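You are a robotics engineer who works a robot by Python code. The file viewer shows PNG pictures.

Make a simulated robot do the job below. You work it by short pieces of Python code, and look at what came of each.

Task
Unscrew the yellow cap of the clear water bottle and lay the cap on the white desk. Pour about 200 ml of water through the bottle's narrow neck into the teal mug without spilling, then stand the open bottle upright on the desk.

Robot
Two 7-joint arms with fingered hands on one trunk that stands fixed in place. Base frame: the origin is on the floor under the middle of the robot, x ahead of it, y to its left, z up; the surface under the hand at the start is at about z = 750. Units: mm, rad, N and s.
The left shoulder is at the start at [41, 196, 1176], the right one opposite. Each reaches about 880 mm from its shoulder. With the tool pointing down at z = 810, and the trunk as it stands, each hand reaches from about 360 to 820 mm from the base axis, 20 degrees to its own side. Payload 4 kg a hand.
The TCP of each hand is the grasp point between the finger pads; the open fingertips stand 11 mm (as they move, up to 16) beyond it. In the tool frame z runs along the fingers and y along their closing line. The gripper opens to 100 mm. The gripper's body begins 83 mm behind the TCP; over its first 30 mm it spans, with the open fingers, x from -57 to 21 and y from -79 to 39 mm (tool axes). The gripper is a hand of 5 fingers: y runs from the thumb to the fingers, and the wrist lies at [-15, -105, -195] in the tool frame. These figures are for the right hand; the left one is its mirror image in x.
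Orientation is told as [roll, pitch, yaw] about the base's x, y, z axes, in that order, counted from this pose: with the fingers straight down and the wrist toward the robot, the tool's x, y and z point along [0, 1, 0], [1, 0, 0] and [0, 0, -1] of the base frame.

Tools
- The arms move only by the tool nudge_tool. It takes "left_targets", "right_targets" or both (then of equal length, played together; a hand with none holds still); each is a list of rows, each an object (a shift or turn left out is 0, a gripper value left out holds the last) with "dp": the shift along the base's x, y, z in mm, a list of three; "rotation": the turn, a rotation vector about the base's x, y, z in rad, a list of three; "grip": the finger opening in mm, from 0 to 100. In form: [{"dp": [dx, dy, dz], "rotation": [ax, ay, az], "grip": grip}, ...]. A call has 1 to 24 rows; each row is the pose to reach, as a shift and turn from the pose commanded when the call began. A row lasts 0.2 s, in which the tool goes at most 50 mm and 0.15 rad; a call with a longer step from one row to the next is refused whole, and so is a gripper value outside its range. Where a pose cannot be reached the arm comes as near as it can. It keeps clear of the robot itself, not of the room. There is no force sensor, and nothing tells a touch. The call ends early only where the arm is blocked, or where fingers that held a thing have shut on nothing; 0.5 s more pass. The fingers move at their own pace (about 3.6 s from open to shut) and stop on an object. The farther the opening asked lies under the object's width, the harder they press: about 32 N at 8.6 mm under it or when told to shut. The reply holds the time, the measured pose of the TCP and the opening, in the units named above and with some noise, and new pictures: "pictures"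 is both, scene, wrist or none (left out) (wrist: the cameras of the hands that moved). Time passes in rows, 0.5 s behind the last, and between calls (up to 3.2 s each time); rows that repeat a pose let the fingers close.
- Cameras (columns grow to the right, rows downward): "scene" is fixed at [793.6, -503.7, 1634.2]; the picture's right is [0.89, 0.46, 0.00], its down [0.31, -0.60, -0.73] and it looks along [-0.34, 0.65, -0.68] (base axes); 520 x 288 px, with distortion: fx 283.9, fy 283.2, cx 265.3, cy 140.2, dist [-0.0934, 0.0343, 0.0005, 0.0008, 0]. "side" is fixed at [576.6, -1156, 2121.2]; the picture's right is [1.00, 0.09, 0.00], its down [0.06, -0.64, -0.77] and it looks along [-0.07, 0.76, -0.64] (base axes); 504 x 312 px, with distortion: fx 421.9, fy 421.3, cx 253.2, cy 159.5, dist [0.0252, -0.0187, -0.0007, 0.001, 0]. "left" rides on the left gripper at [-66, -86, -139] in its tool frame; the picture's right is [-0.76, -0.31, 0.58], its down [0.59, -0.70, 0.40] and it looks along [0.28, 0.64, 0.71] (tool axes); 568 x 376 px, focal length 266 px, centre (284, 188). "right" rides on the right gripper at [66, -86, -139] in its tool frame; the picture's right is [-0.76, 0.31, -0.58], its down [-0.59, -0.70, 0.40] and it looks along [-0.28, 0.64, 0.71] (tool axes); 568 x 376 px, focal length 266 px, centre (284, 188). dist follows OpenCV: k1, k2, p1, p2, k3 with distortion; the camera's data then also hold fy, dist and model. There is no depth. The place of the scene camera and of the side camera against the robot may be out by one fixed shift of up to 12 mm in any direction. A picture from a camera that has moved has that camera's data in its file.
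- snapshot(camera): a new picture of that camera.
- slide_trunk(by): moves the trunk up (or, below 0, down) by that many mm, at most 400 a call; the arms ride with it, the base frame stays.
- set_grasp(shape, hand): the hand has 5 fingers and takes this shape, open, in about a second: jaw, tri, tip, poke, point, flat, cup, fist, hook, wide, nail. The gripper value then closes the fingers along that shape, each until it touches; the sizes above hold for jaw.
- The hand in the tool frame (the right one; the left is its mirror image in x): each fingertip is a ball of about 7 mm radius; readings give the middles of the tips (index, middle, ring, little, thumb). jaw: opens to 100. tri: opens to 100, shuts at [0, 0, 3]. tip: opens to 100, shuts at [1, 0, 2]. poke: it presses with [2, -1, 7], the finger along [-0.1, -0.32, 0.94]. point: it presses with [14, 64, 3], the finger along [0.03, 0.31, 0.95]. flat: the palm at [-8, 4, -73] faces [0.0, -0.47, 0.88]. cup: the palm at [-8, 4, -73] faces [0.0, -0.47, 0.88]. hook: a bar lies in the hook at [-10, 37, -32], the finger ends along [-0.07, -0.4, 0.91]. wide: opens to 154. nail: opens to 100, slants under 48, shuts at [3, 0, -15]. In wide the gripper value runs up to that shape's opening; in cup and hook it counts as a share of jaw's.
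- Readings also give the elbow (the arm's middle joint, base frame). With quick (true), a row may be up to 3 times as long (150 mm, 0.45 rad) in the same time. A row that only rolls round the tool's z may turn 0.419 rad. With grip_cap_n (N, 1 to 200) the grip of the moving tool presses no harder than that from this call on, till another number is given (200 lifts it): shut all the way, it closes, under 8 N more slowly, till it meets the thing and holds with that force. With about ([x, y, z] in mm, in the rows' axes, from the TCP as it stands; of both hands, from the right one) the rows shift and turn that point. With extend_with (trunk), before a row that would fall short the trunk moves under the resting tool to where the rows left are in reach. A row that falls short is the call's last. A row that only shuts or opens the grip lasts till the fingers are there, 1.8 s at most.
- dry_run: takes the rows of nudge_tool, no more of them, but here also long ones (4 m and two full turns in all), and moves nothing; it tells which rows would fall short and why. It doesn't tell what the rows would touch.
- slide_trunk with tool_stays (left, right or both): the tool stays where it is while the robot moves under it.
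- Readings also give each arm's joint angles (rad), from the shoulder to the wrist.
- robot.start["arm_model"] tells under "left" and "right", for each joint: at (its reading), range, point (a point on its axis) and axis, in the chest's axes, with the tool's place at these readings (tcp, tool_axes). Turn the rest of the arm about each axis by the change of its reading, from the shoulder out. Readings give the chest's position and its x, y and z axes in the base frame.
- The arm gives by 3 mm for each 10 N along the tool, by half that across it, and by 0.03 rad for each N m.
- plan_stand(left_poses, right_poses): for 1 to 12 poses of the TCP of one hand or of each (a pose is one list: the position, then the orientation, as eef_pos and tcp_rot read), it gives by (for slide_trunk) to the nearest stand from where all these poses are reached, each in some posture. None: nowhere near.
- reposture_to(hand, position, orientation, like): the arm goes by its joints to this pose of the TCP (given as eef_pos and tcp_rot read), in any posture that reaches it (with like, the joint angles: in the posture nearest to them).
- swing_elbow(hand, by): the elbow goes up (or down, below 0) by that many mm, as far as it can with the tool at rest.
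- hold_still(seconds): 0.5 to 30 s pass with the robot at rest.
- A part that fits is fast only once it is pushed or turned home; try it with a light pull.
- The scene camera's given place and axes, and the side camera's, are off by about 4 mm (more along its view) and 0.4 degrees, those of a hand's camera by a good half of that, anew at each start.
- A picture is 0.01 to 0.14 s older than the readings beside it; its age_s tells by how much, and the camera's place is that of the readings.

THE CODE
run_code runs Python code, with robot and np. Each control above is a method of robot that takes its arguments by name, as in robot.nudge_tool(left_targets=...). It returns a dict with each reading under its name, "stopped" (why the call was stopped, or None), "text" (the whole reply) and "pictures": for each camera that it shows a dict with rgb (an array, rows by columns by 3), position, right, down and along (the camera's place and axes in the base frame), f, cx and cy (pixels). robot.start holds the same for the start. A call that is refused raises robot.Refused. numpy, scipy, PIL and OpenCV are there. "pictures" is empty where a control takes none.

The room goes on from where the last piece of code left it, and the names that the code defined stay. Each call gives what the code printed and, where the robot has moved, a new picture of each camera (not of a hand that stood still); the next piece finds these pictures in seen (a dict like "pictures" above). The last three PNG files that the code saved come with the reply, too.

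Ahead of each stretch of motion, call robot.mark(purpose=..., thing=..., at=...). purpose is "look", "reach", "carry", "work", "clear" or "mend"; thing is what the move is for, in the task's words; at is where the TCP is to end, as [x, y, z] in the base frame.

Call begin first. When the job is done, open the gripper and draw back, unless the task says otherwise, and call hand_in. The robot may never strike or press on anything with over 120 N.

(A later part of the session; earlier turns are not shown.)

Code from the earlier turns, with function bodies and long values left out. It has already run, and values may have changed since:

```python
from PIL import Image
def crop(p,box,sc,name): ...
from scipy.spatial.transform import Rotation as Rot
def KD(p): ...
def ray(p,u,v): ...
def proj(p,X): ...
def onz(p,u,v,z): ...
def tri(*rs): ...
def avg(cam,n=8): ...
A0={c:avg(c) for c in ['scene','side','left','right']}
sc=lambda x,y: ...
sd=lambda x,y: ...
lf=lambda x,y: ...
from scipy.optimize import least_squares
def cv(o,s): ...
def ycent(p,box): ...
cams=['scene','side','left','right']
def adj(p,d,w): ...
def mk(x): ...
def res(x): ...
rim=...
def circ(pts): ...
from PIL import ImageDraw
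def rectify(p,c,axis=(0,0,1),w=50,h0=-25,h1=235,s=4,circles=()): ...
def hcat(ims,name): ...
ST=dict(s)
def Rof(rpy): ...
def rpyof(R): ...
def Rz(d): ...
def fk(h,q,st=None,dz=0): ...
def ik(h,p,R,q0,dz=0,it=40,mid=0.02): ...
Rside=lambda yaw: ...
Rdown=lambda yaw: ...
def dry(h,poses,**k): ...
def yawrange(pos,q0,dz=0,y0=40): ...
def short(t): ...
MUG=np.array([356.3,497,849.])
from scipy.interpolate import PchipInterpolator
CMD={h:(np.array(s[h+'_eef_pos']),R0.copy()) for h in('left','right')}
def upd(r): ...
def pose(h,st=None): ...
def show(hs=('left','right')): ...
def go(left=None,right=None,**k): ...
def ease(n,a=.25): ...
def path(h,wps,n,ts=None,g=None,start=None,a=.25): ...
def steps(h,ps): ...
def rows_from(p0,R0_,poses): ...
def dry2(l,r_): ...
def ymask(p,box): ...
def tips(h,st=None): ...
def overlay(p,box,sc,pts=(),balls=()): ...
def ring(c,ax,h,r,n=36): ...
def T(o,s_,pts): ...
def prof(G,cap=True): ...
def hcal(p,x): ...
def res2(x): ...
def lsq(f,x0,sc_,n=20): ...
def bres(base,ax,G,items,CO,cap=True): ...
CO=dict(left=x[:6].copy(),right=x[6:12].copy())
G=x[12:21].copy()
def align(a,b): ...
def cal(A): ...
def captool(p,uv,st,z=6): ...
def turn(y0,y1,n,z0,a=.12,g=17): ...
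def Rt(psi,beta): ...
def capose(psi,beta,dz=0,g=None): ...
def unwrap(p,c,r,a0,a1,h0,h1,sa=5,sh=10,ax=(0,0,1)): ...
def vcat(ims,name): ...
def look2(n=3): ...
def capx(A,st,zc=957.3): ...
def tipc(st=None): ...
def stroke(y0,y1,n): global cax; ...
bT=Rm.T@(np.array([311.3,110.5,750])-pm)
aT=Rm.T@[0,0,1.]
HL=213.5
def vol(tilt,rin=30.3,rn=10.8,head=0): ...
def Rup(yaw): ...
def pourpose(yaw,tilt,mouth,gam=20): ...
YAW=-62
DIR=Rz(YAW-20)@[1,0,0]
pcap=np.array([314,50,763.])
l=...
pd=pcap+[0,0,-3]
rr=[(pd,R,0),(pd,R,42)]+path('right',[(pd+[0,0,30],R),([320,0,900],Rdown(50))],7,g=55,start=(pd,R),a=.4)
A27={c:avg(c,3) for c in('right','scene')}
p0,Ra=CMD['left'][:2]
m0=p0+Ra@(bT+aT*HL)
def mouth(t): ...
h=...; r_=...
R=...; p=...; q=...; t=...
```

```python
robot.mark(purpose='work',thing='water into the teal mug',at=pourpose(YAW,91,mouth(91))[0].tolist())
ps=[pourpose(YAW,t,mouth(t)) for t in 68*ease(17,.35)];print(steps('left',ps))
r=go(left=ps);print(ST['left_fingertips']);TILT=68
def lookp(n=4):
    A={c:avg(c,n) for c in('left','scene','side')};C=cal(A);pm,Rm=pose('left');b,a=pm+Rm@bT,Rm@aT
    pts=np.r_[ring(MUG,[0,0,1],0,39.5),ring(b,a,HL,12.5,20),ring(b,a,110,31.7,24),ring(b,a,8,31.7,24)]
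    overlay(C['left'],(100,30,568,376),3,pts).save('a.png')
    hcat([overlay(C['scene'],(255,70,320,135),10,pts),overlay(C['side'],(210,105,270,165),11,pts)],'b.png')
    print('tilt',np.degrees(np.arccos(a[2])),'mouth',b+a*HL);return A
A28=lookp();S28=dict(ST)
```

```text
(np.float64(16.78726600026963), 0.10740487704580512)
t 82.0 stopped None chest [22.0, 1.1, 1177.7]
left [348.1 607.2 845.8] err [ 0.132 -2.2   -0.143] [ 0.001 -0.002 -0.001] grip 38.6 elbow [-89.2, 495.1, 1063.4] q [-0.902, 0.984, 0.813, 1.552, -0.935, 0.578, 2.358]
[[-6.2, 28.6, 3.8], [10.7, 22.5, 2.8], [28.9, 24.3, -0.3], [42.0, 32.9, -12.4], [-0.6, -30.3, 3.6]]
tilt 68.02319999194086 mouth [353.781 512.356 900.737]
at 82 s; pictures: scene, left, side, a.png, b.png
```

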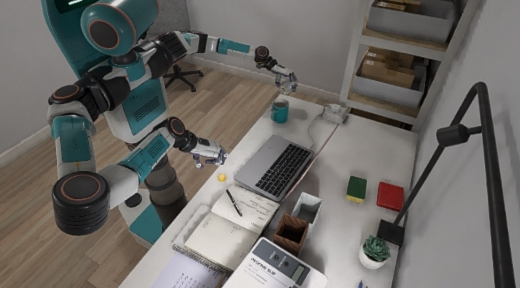

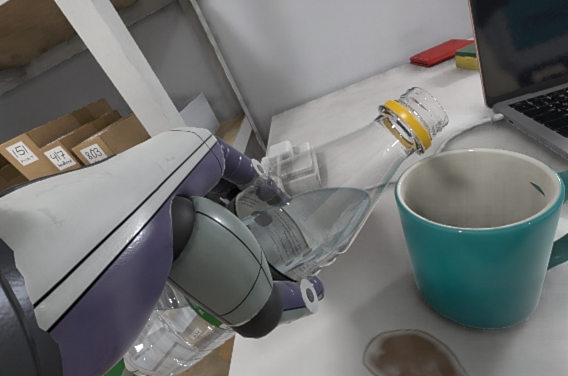

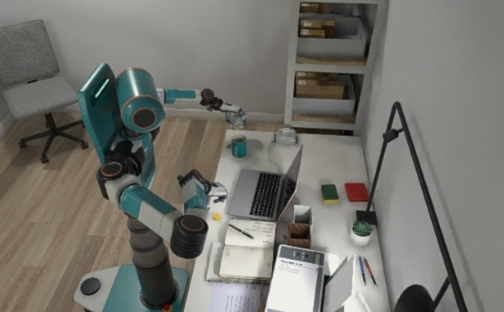

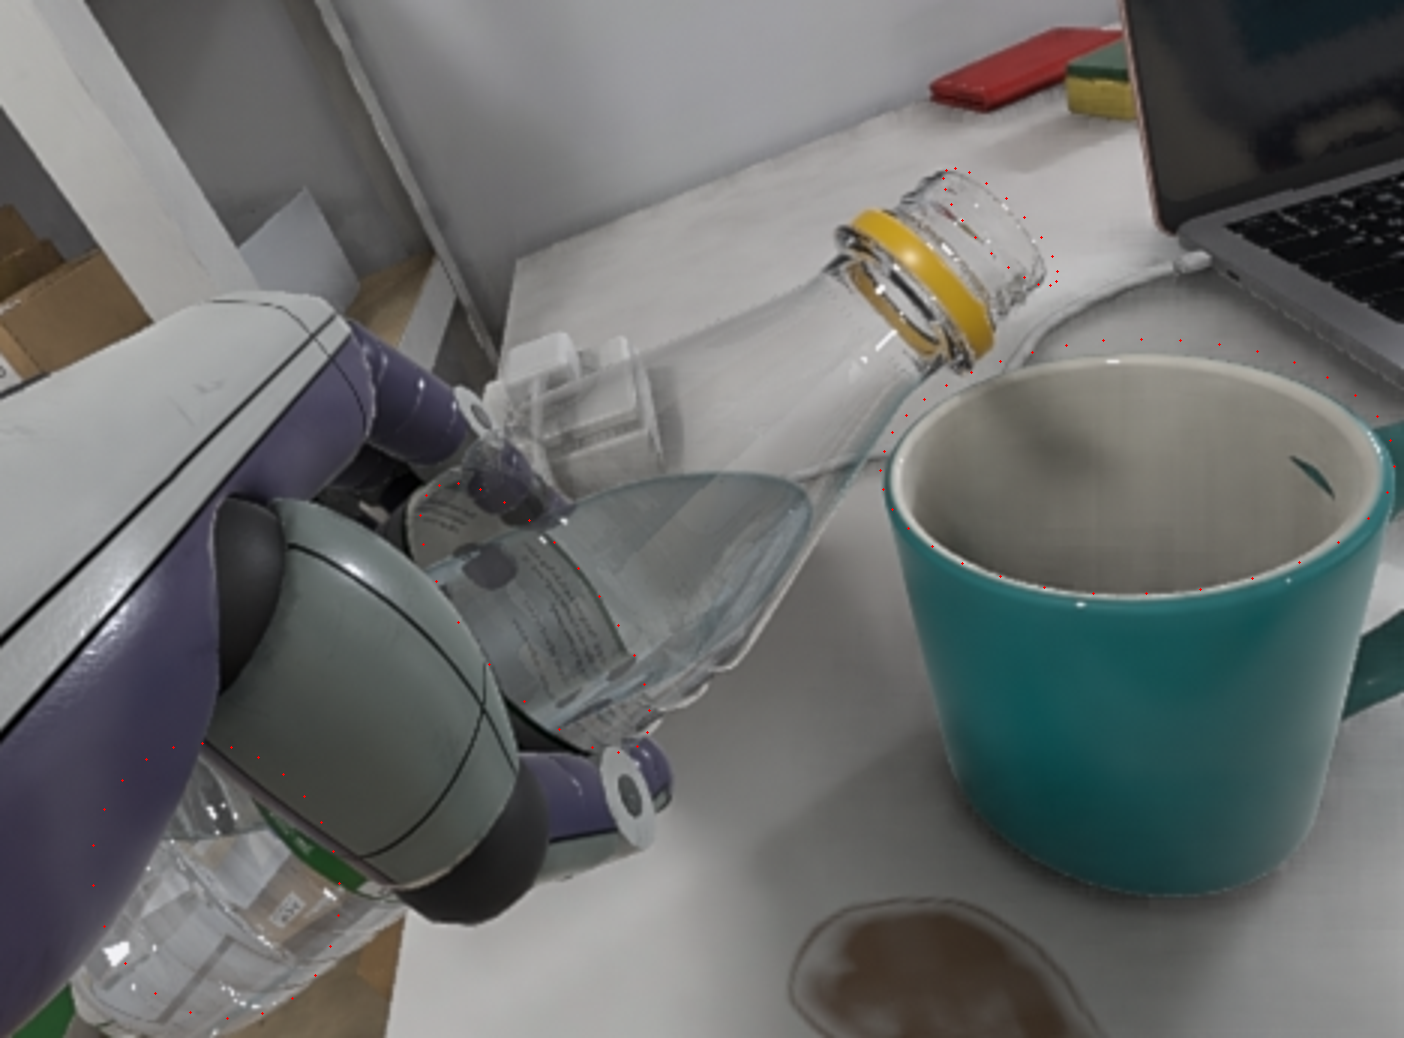

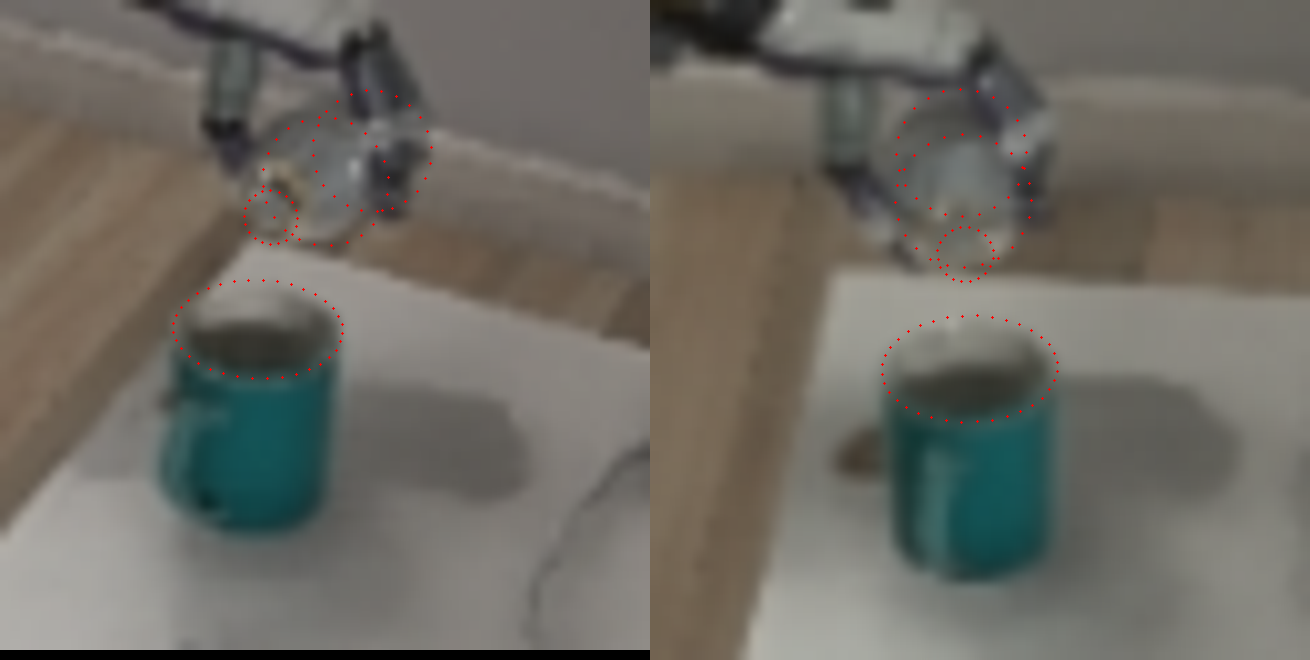

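```python
a0=hcal(A0['left'],CO['left']);a28=hcal(A28['left'],CO['left'])
rim28=T((100,30),3,[(886,480),(915,420),(1000,376),(1130,353),(1260,365),(1350,410),(1394,475)])
in28=T((100,30),3,[(903,485),(935,425),(1010,385),(1130,364),(1255,377),(1335,415),(1372,475),(1330,535),(1250,572),(1130,588),(1020,573),(940,535)])
in0=T((365,235),8,[(168,395),(200,285),(270,218),(370,198),(465,216),(545,265),(615,345),(640,450),(620,540),(550,615),(440,648),(320,620),(220,540)])
fl0=T((365,235),8,[(311,450),(335,365),(400,315),(470,298),(545,308),(595,330),(330,545),(375,605),(440,642)])
side28=T((100,30),3,[(903,590),(925,680),(945,755),(1375,580),(1352,680),(1325,780)])
def rm(x):
    c=x[:2];z,ro,ri,rf,zf,rb=x[2:];r=[]
    for p,pts,zz,rr in((a0,rim,z-1.5,ro),(a28,rim28,z-1,ro),(a0,in0,z-1.2,ri),(a28,in28,z-1.2,ri),(a0,fl0,zf,rf)):
        r+=[np.linalg.norm(onz(p,*uv,zz)[:2]-c)-rr for uv in pts]
    for uv in side28:
        o_,d=ray(a28,*uv);t=((c-o_[:2])@d[:2])/(d[:2]@d[:2]);Q=o_+d*t;r.append(np.linalg.norm(Q[:2]-c)-(rb+(ro-rb)*(Q[2]-750)/(z-750)))
    return np.array(r)
o=least_squares(rm,[356,497,847,39.5,35.5,32,757,36]);print(o.x,o.fun.round(1));MX=o.x
for zf in(754,757,760):print(zf,circ(np.array([onz(a0,*uv,zf) for uv in fl0])))
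pm,Rm=pose('left')
it=[(A28['left'],'left','sil',T((100,30),3,[(825,272),(750,305),(650,350),(930,372),(880,440),(820,535),(750,650),(72,990),(330,965),(400,920),(250,1015)])),
(A28['left'],'left',(200,15.2),T((100,30),3,[(858,215),(925,268),(985,345)])),
(A28['left'],'left',(110,31.7),T((100,30),3,[(408,505),(412,555),(545,535),(595,595),(628,660),(520,720),(590,752)]))]
G2=np.r_[31.7,215.7,110,59,128,9,15.2,103,29.3]
b0,ax0=pm+Rm@bT,Rm@aT
f=lambda x:np.r_[bres(b0+x[:3],Rot.from_rotvec(x[3:]).apply(ax0),G2,it,CO,cap=False),(x[:3]+100*(Rot.from_rotvec(x[3:]).apply(ax0)-ax0))/1.5,x[3:]/.03]
o=lsq(f,np.zeros(6),[1,1,1,.01,.01,.01]);ax1=Rot.from_rotvec(o.x[3:]).apply(ax0);b1=b0+o.x[:3];print(o.x,o.fun.round(1));print('tilt',np.degrees(np.arccos(ax1[2])),'mouth',b1+ax1*HL)
```

```text
[358.277 495.034 844.633  40.086  35.825  34.404 751.689  39.423] [-0.2 -0.8  0.2 -0.3 -0.5 -0.4  0.5  0.6  0.1 -0.4  0.1  0.3  0.1  0.5  1.1 -0.3 -0.3  0.1 -1.  -0.4 -0.3 -0.4  0.1 -0.5 -0.4 -0.3  0.8  0.6  0.5 -0.1 -0.4
 -0.8 -0.5  1.3  0.2 -0.7 -0.4  0.6  0.9  1.3  0.3 -0.3 -0.6 -0.7 -0.2 -0.3  0.2 -0.5 -0.1  0.3  0.7  0.4  0.3 -1.2  1.4  0.9  0.  -0.2 -0.3 -1. ]
754 (array([357.965, 494.618]), np.float64(34.253332550180474), np.float64(0.511113154644283))
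757 (array([357.455, 494.331]), np.float64(34.045068082524956), np.float64(0.5080055239076158))
760 (array([356.945, 494.044]), np.float64(33.8368036148661), np.float64(0.5048978931709969))
[-0.926  1.453  1.446 -0.002 -0.002 -0.005] [ 3.4  0.2  0.5  2.  -0.1  1.2  3.5 10.  -0.3  1.3 -0.7  0.4 -1.6 -1.   0.6  0.   1.8  1.3  0.1  1.3 -0.6 -1.   1.   1.1 -0.1 -0.1 -0.2]
tilt 67.90045894573338 mouth [351.685 513.823 902.608]
at 82 s; pictures: none, as the robot has not moved
```

```python
MUG=np.array([358.3,495,845.])
bT=bT+.6*(Rm.T@(b1+ax1*HL-pm)-(bT+aT*HL))
p0,Ra=CMD['left'][:2];m0=p0+Ra@(bT+aT*HL)
def mouth(t):
    return PchipInterpolator([68,78,84,100],[m0,MUG-DIR*12+[0,0,37],MUG-DIR*12+[0,0,32],MUG-DIR*12+[0,0,27]])(t)
ts=np.r_[69,71.2,73.8,76.2,78.2,79.6,np.linspace(80.5,87.5,15)]
for t in(74,78,82,87.5,93):
    p,R,_=pourpose(YAW,t,mouth(t));pts=np.concatenate([ring(p+R@bT,R@aT,a,b,24) for a,b in zip(h,r_)]);print(t,np.linalg.norm(pts[:,None]-ring(MUG,[0,0,1],0,39.5,60),axis=2).min().round(1))
r=go(left=[pourpose(YAW,t,mouth(t)) for t in ts]);print(ST['left_fingertips'])
A29=lookp(1);S29=dict(ST)
```

```text
74 17.5
78 14.3
82 13.9
87.5 14.8
93 15.2
t 86.6 stopped None chest [21.2, -0.6, 1178.2]
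left [349.7 615.5 853.5] err [-0.468  1.464 -0.212] [0.002 0.005 0.001] grip 36.2 elbow [-102.8, 474.3, 1033.2] q [-0.81, 0.871, 0.866, 1.747, -1.634, 0.571, 2.669]
[[-5.0, 26.7, 4.5], [10.7, 20.5, 4.4], [27.4, 20.6, 0.7], [43.2, 23.7, -10.3], [-4.3, -31.0, 2.4]]
tilt 87.63782267988226 mouth [356.342 508.314 874.913]
at 89 s; pictures: scene, left, side, a.png, b.png
```

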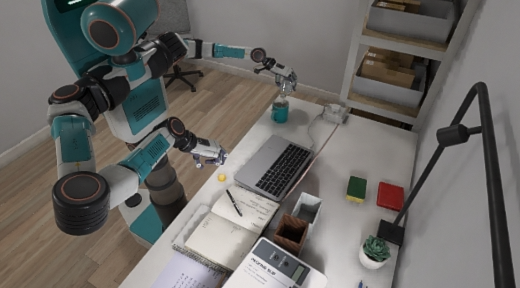

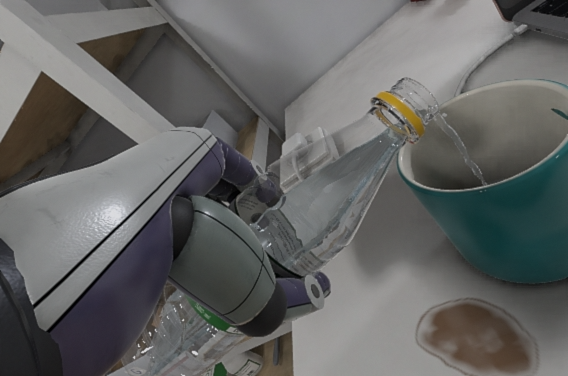

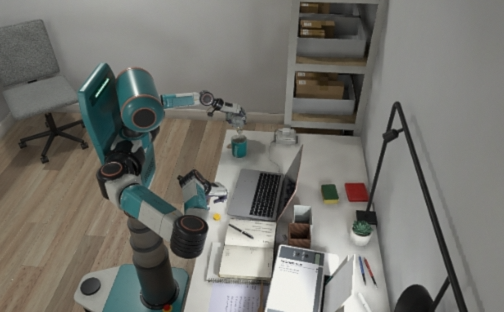

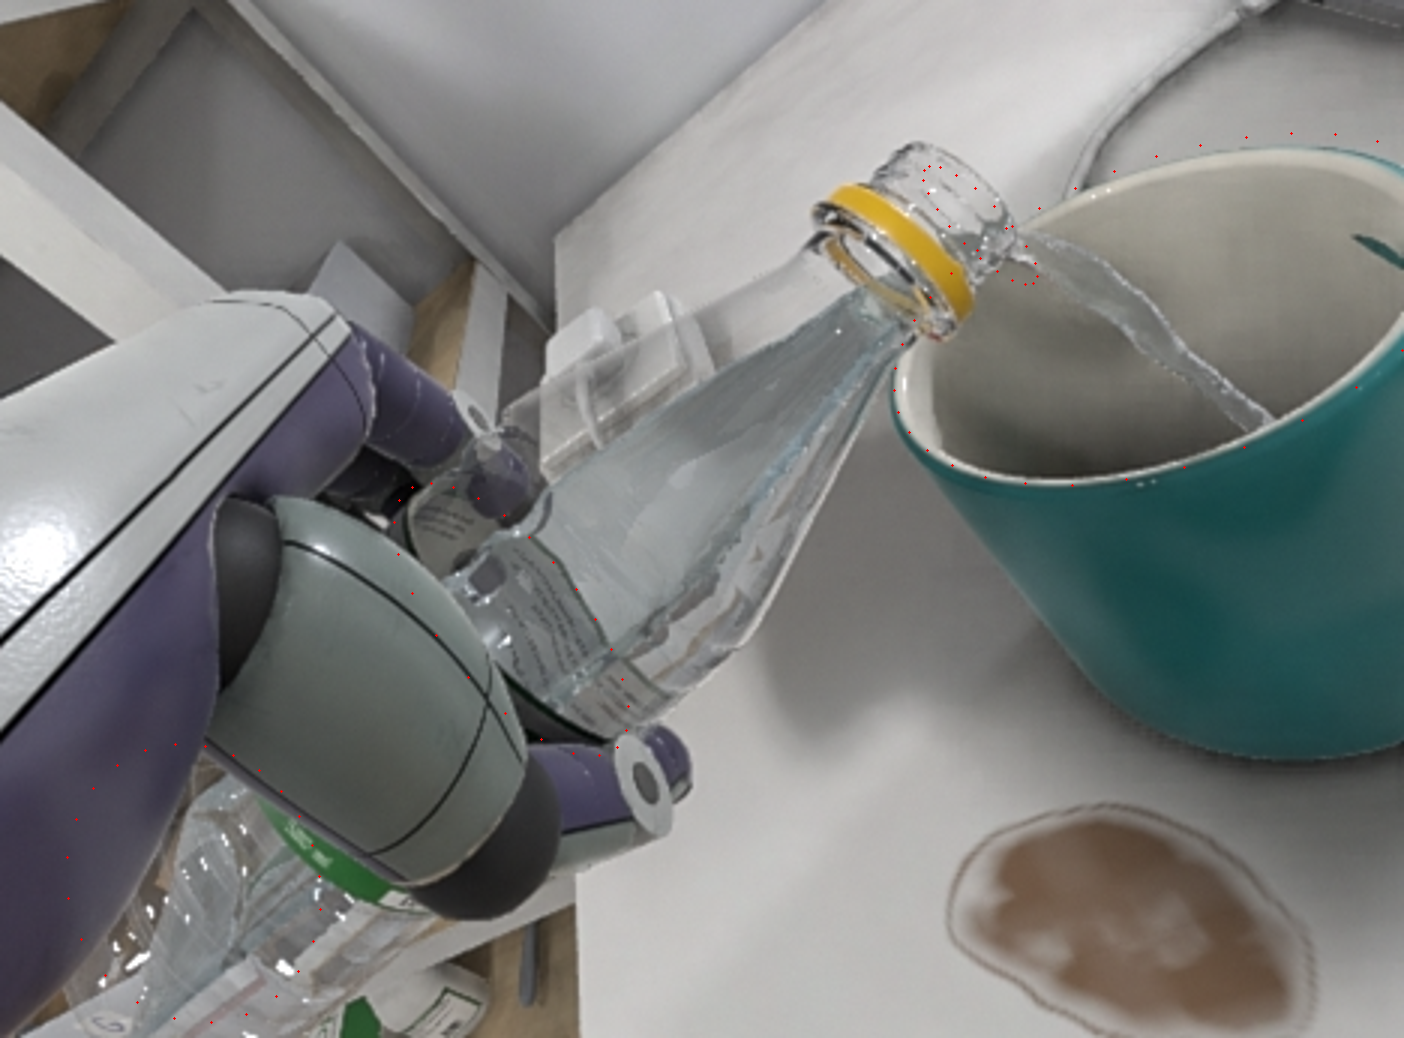

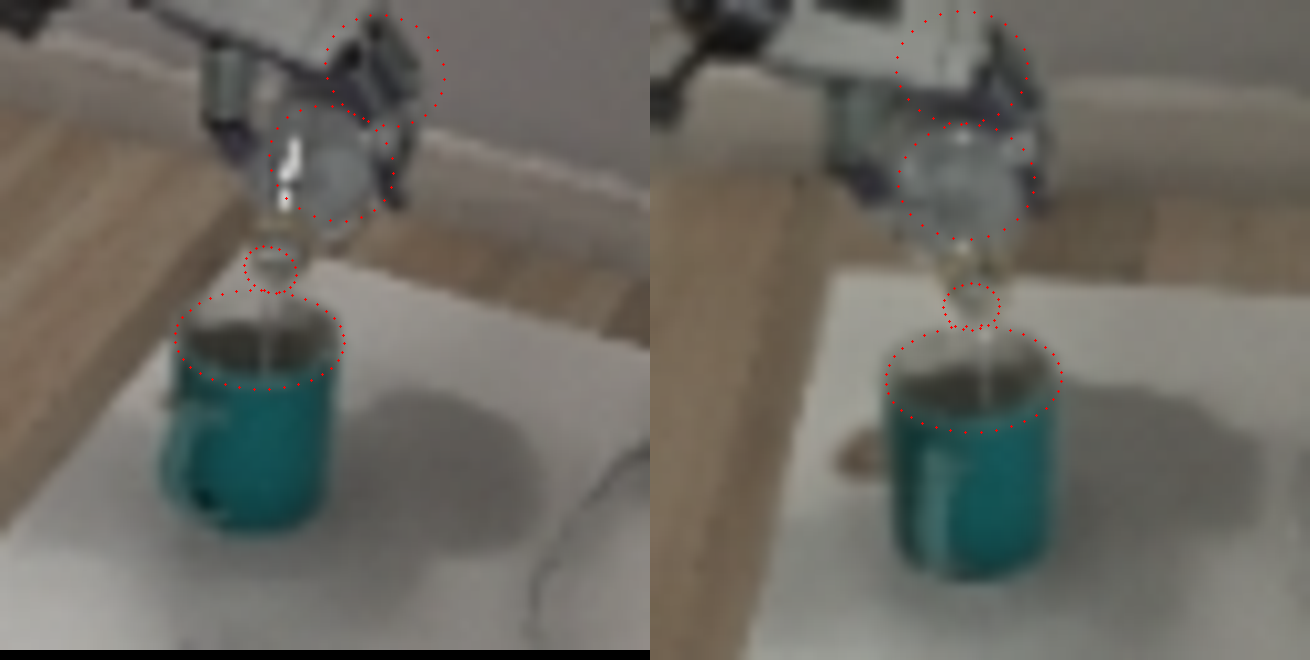

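```python
A30={'left':avg('left',1)}
it=[(A29['left'],'left','sil',T((100,30),3,[(808,245),(740,280),(680,310),(905,350),(860,430),(800,545),(755,630),(412,918)])),
(A29['left'],'left',(200,15.2),T((100,30),3,[(835,192),(905,240),(963,315)])),
(A29['left'],'left',(110,31.7),T((100,30),3,[(408,505),(410,550),(520,695),(580,735),(610,740)]))]
def fitb(it,st):
    pm,Rm=pose('left',st);b0,ax0=pm+Rm@bT,Rm@aT
    f=lambda x:np.r_[bres(b0+x[:3],Rot.from_rotvec(x[3:]).apply(ax0),G2,it,CO,cap=False),(x[:3]+110*(Rot.from_rotvec(x[3:]).apply(ax0)-ax0))/1.5,x[3:]/.04]
    o=lsq(f,np.zeros(6),[1,1,1,.01,.01,.01]);ax1=Rot.from_rotvec(o.x[3:]).apply(ax0);b1=b0+o.x[:3];print(o.x,o.fun.round(1));print('tilt',np.degrees(np.arccos(ax1[2])),'mouth',b1+ax1*HL);return b1,ax1
b1,ax1=fitb(it,S29)
def mugview(p,name,box=(385,60,568,230),sc=7,zs=(778,788,798,808,818)):
    p=hcal(p,CO['left']);t=np.radians(np.arange(-70,75,12))
    pts=np.concatenate([np.c_[MUG[0]+35.2*np.cos(t),MUG[1]+35.2*np.sin(t),0*t+z] for z in zs])
    overlay(p,box,sc,pts).save(name)
mugview(A30['left'],'a.png')
hcat([overlay(A29['left'],(110,60,460,376),2),overlay(A30['left'],(110,60,460,376),2)],'b.png');print(A30['left']['position'])
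```

```text
[-4.765 -3.096 -3.717 -0.027 -0.002  0.054] [ 1.2  1.5  1.9  2.9  1.1  3.5  5.1 -0.6  1.  -0.2 -0.2 -1.2  0.  -0.2  0.2 -0.6  0.7 -1.3 -0.5 -0.7 -0.1  1.4]
tilt 86.11241279356744 mouth [362.951 507.458 876.872]
[229.1 533.8 952.1]
at 93 s; pictures: a.png, b.png
```

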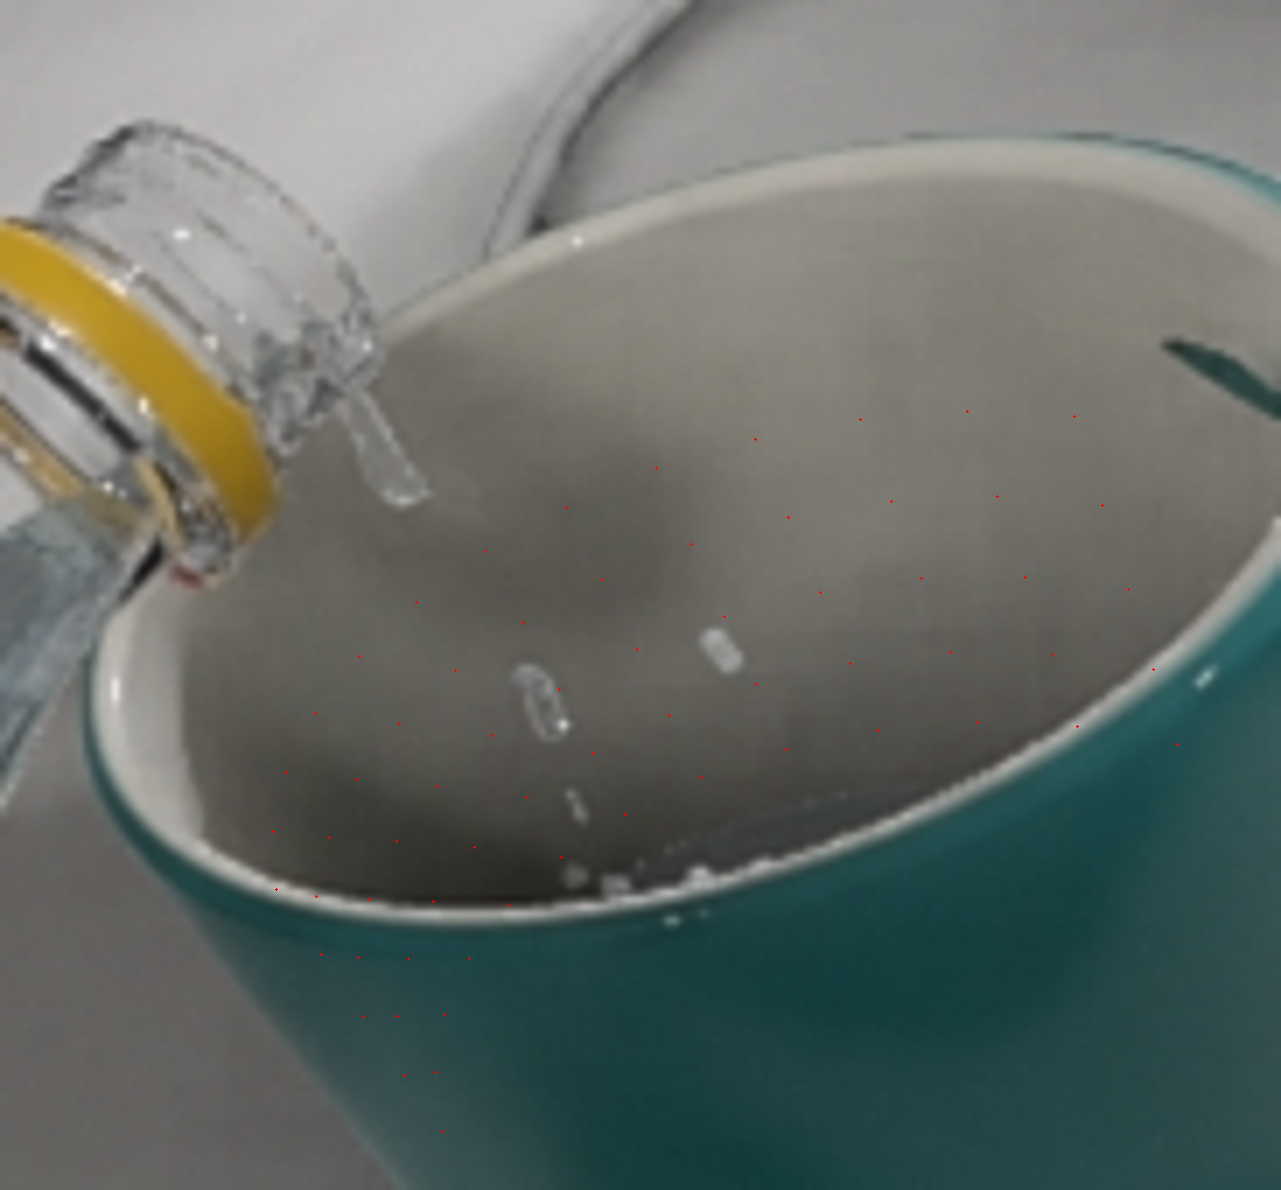

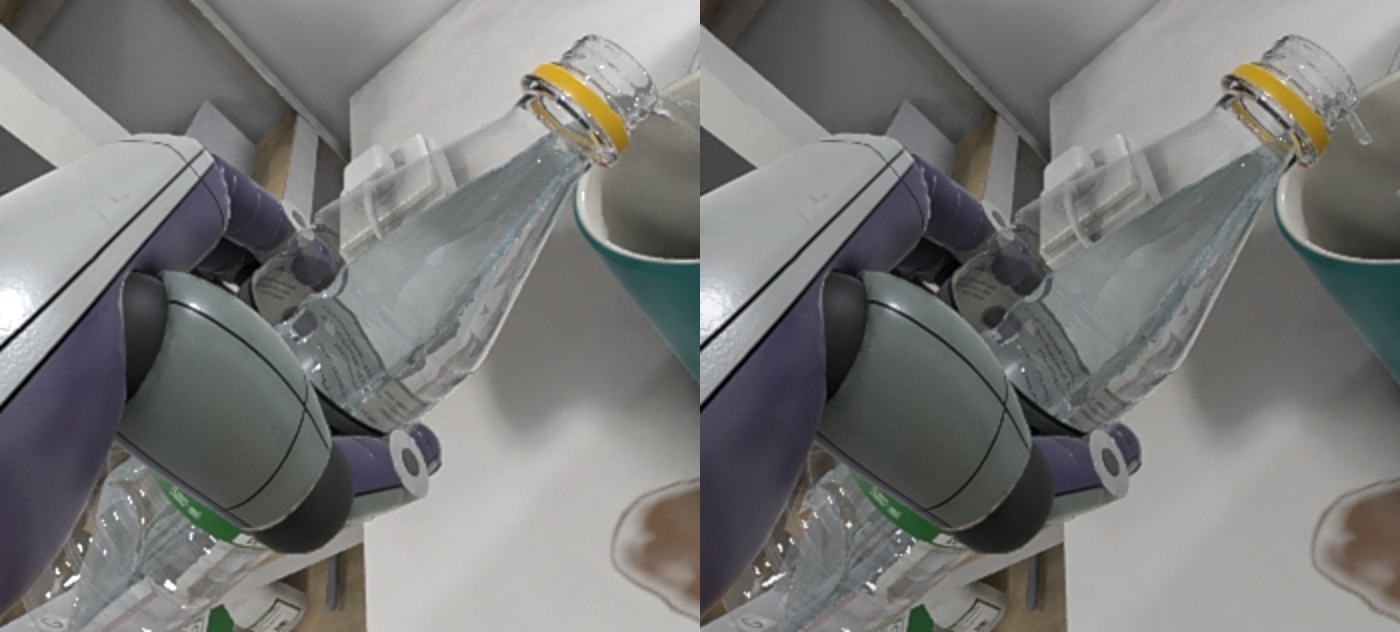

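```python
ts=87.5+5.7*ease(15,.2)
SH=np.array([-3,0,0.])
r=go(left=[pourpose(YAW,t,mouth(t)+SH*(t-87.5)/5.7) for t in ts],pictures='wrist');print(ST['left_fingertips']);S31=dict(ST)
p31=r['pictures']['left']
mugview(p31,'a.png',box=(385,30,568,200))
```

```text
t 99.7 stopped None chest [20.7, 0.6, 1176.7]
left [346.4 615.3 862. ] err [-0.543 -0.34  -0.233] [-0.002  0.003 -0.001] grip 36.1 elbow [-108.3, 465.3, 1023.5] q [-0.787, 0.834, 0.892, 1.812, -1.792, 0.607, 2.717]
[[-5.0, 26.7, 4.5], [10.7, 20.5, 4.4], [27.4, 20.6, 0.7], [43.2, 23.7, -10.3], [-4.3, -31.0, 2.4]]
at 100 s; pictures: scene, left, side, a.png
```

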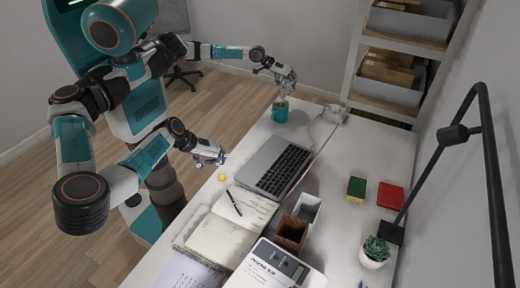

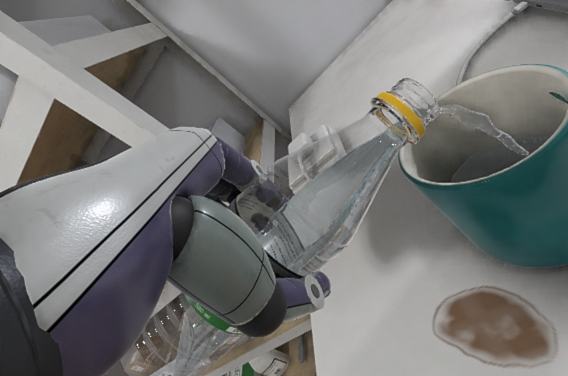

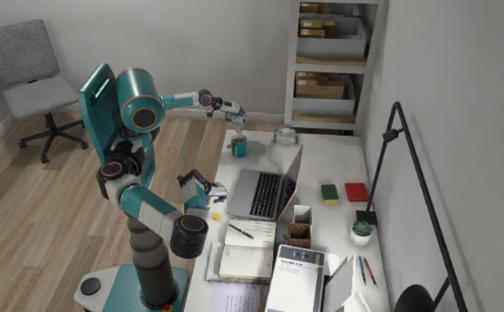

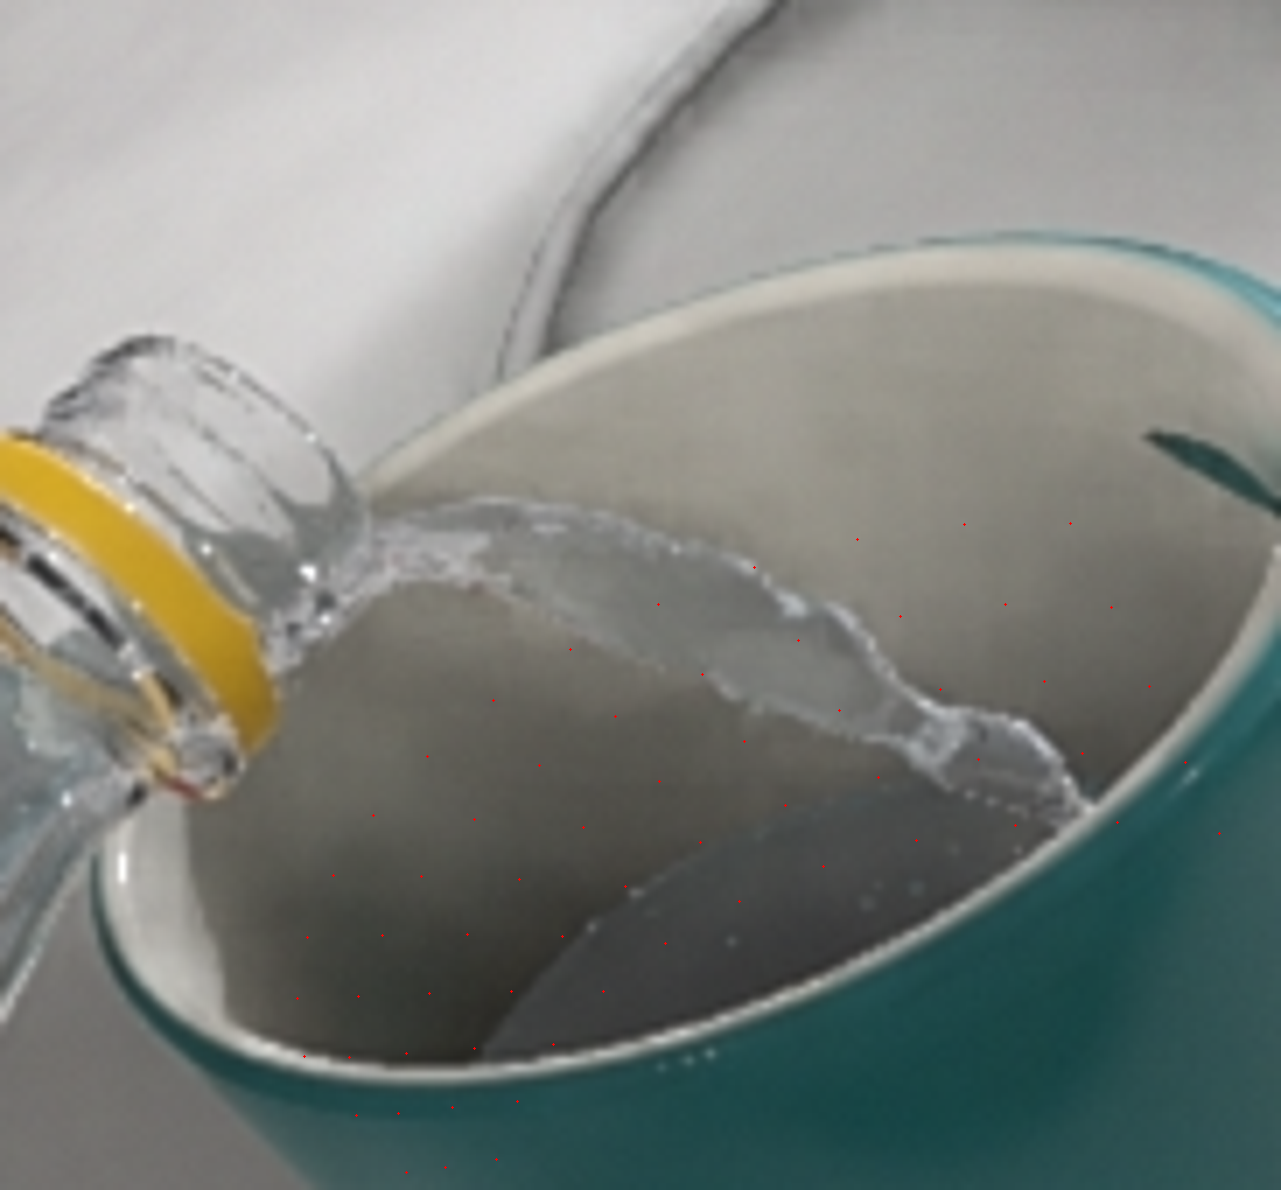

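```python
rs=robot.snapshot(camera='left');p32=rs['pictures']['left']
def wall(p):
    im=Image.fromarray(unwrap(hcal(p,CO['left']),np.r_[MUG[:2],0],35.2,-70,40,770,855,sa=4,sh=10));d=ImageDraw.Draw(im)
    for z in range(775,855,5):d.line([(0,(855-z)*10),(15,(855-z)*10)],fill='red');d.line([(215,(855-z)*10),(225,(855-z)*10)],fill='red');d.text((18,(855-z)*10-5),str(z),fill='yellow')
    return im
hcat([wall(A30['left']),wall(p31),wall(p32)],'b.png')
overlay(p32,(385,30,568,200),6).save('a.png')
```

```text
at 104 s; pictures: b.png, a.png
```

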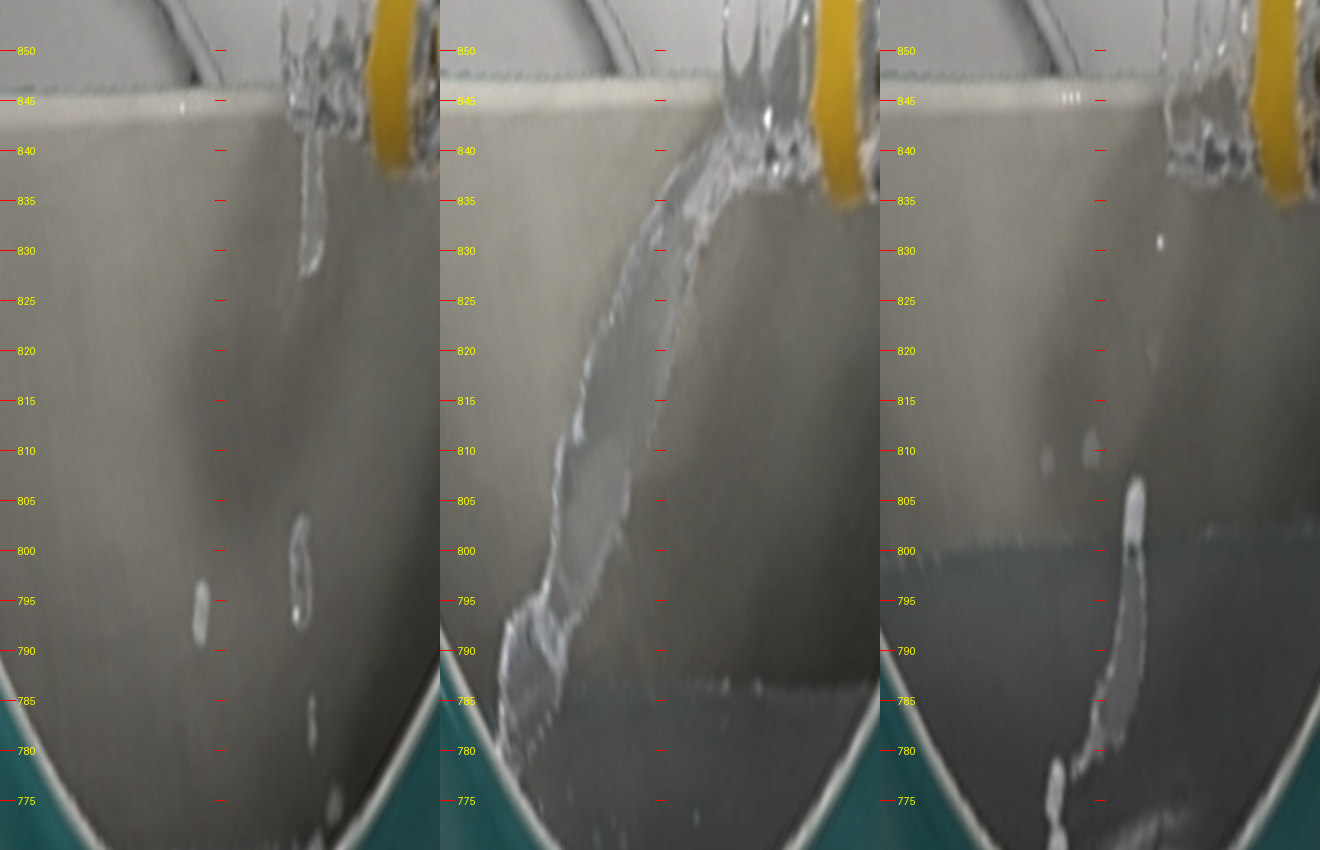

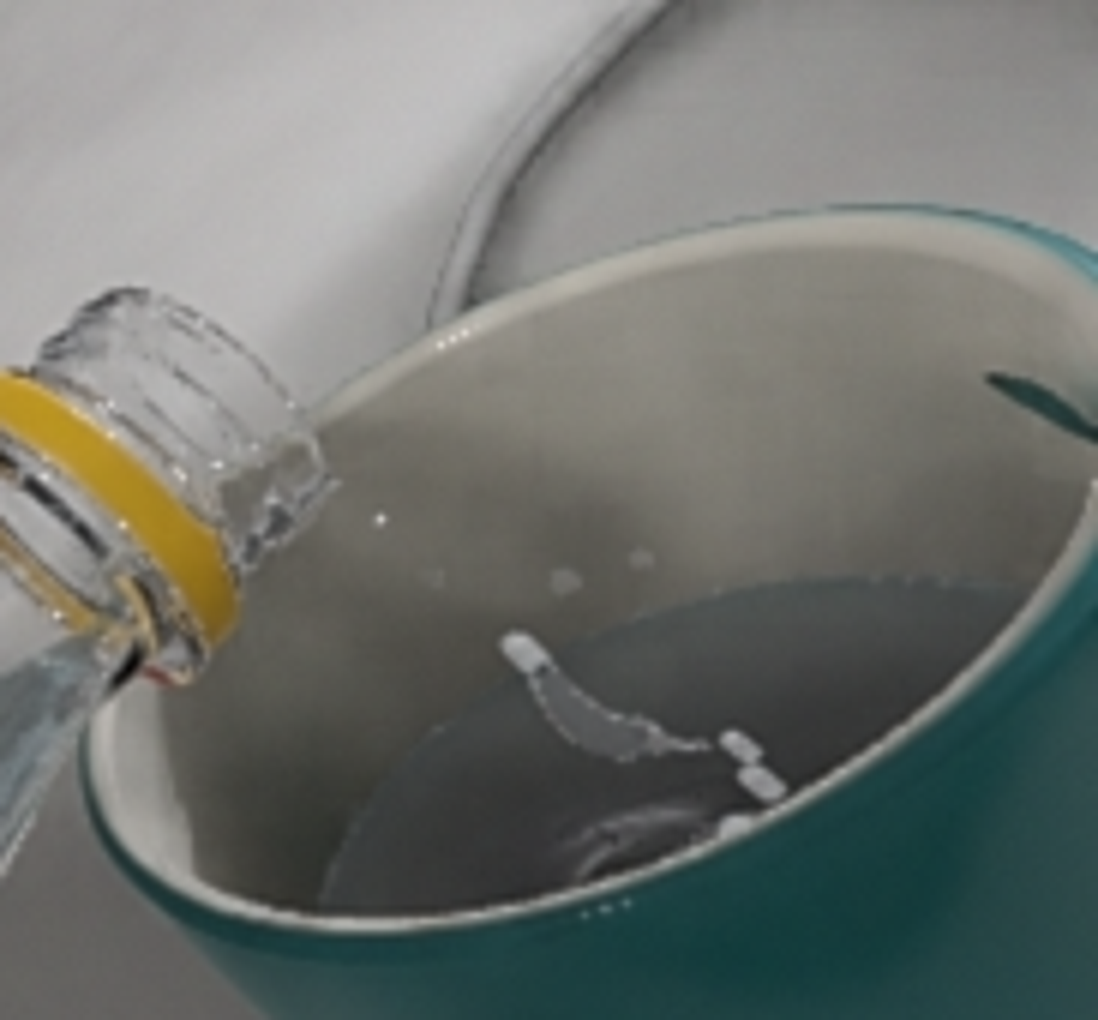

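```python
r=go(left=[pourpose(YAW,t,mouth(t)+SH) for t in(93.5,94,94.4,94.6)],pictures='wrist');S33=dict(ST)
p33=r['pictures']['left'];hcat([wall(p32),wall(p33)],'b.png')
for st in(S29,S31,S33):print(np.degrees(np.arccos((pose('left',st)[1]@aT)[2])))
```

```text
t 109.2 stopped None chest [20.9, -0.5, 1178.4]
left [346.2 615.7 865. ] err [-0.71  -0.171  0.505] [-0.001  0.004 -0.005] grip 36.1 elbow [-106.4, 459.1, 1005.2] q [-0.724, 0.794, 0.897, 1.826, -1.854, 0.668, 2.705]
87.63782267988226
93.09141605985612
94.5591677569735
at 110 s; pictures: scene, side, b.png
```

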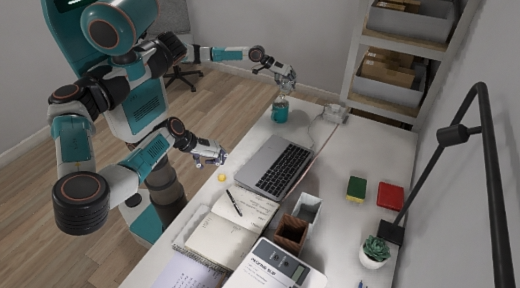

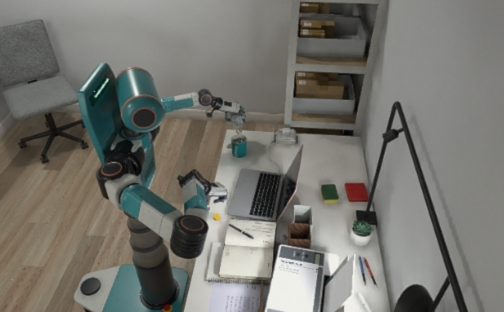

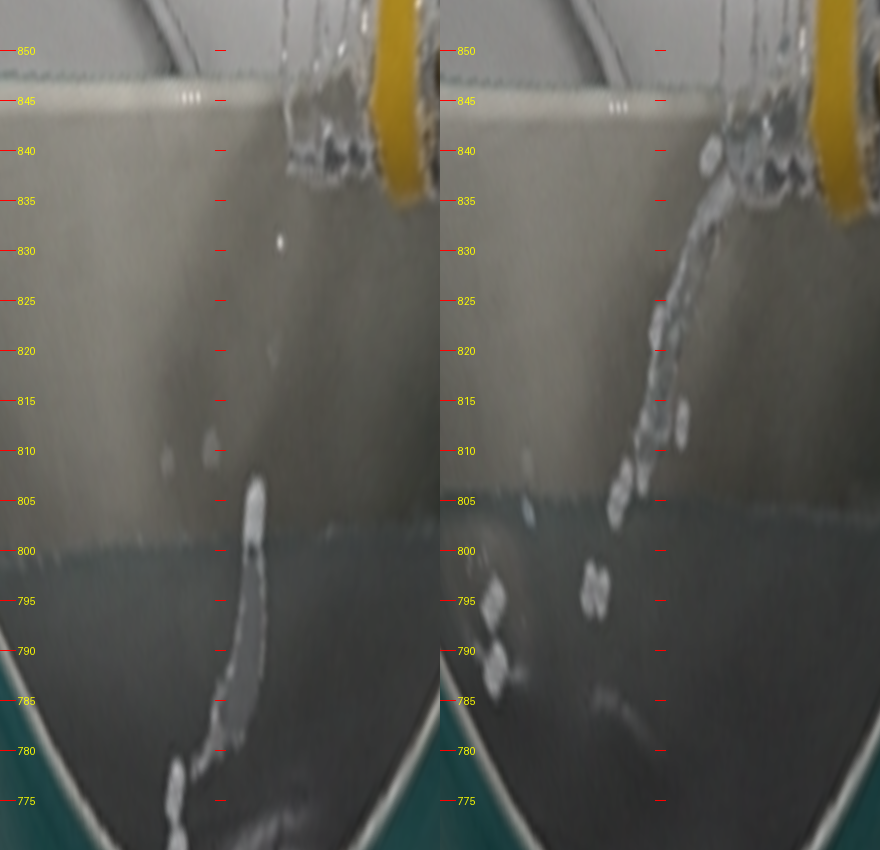

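```python
p34=robot.snapshot(camera='left')['pictures']['left'];hcat([wall(p33),wall(p34)],'b.png');overlay(p34,(100,30,568,376),3).save('a.png')
```

```text
at 114 s; pictures: b.png, a.png
```

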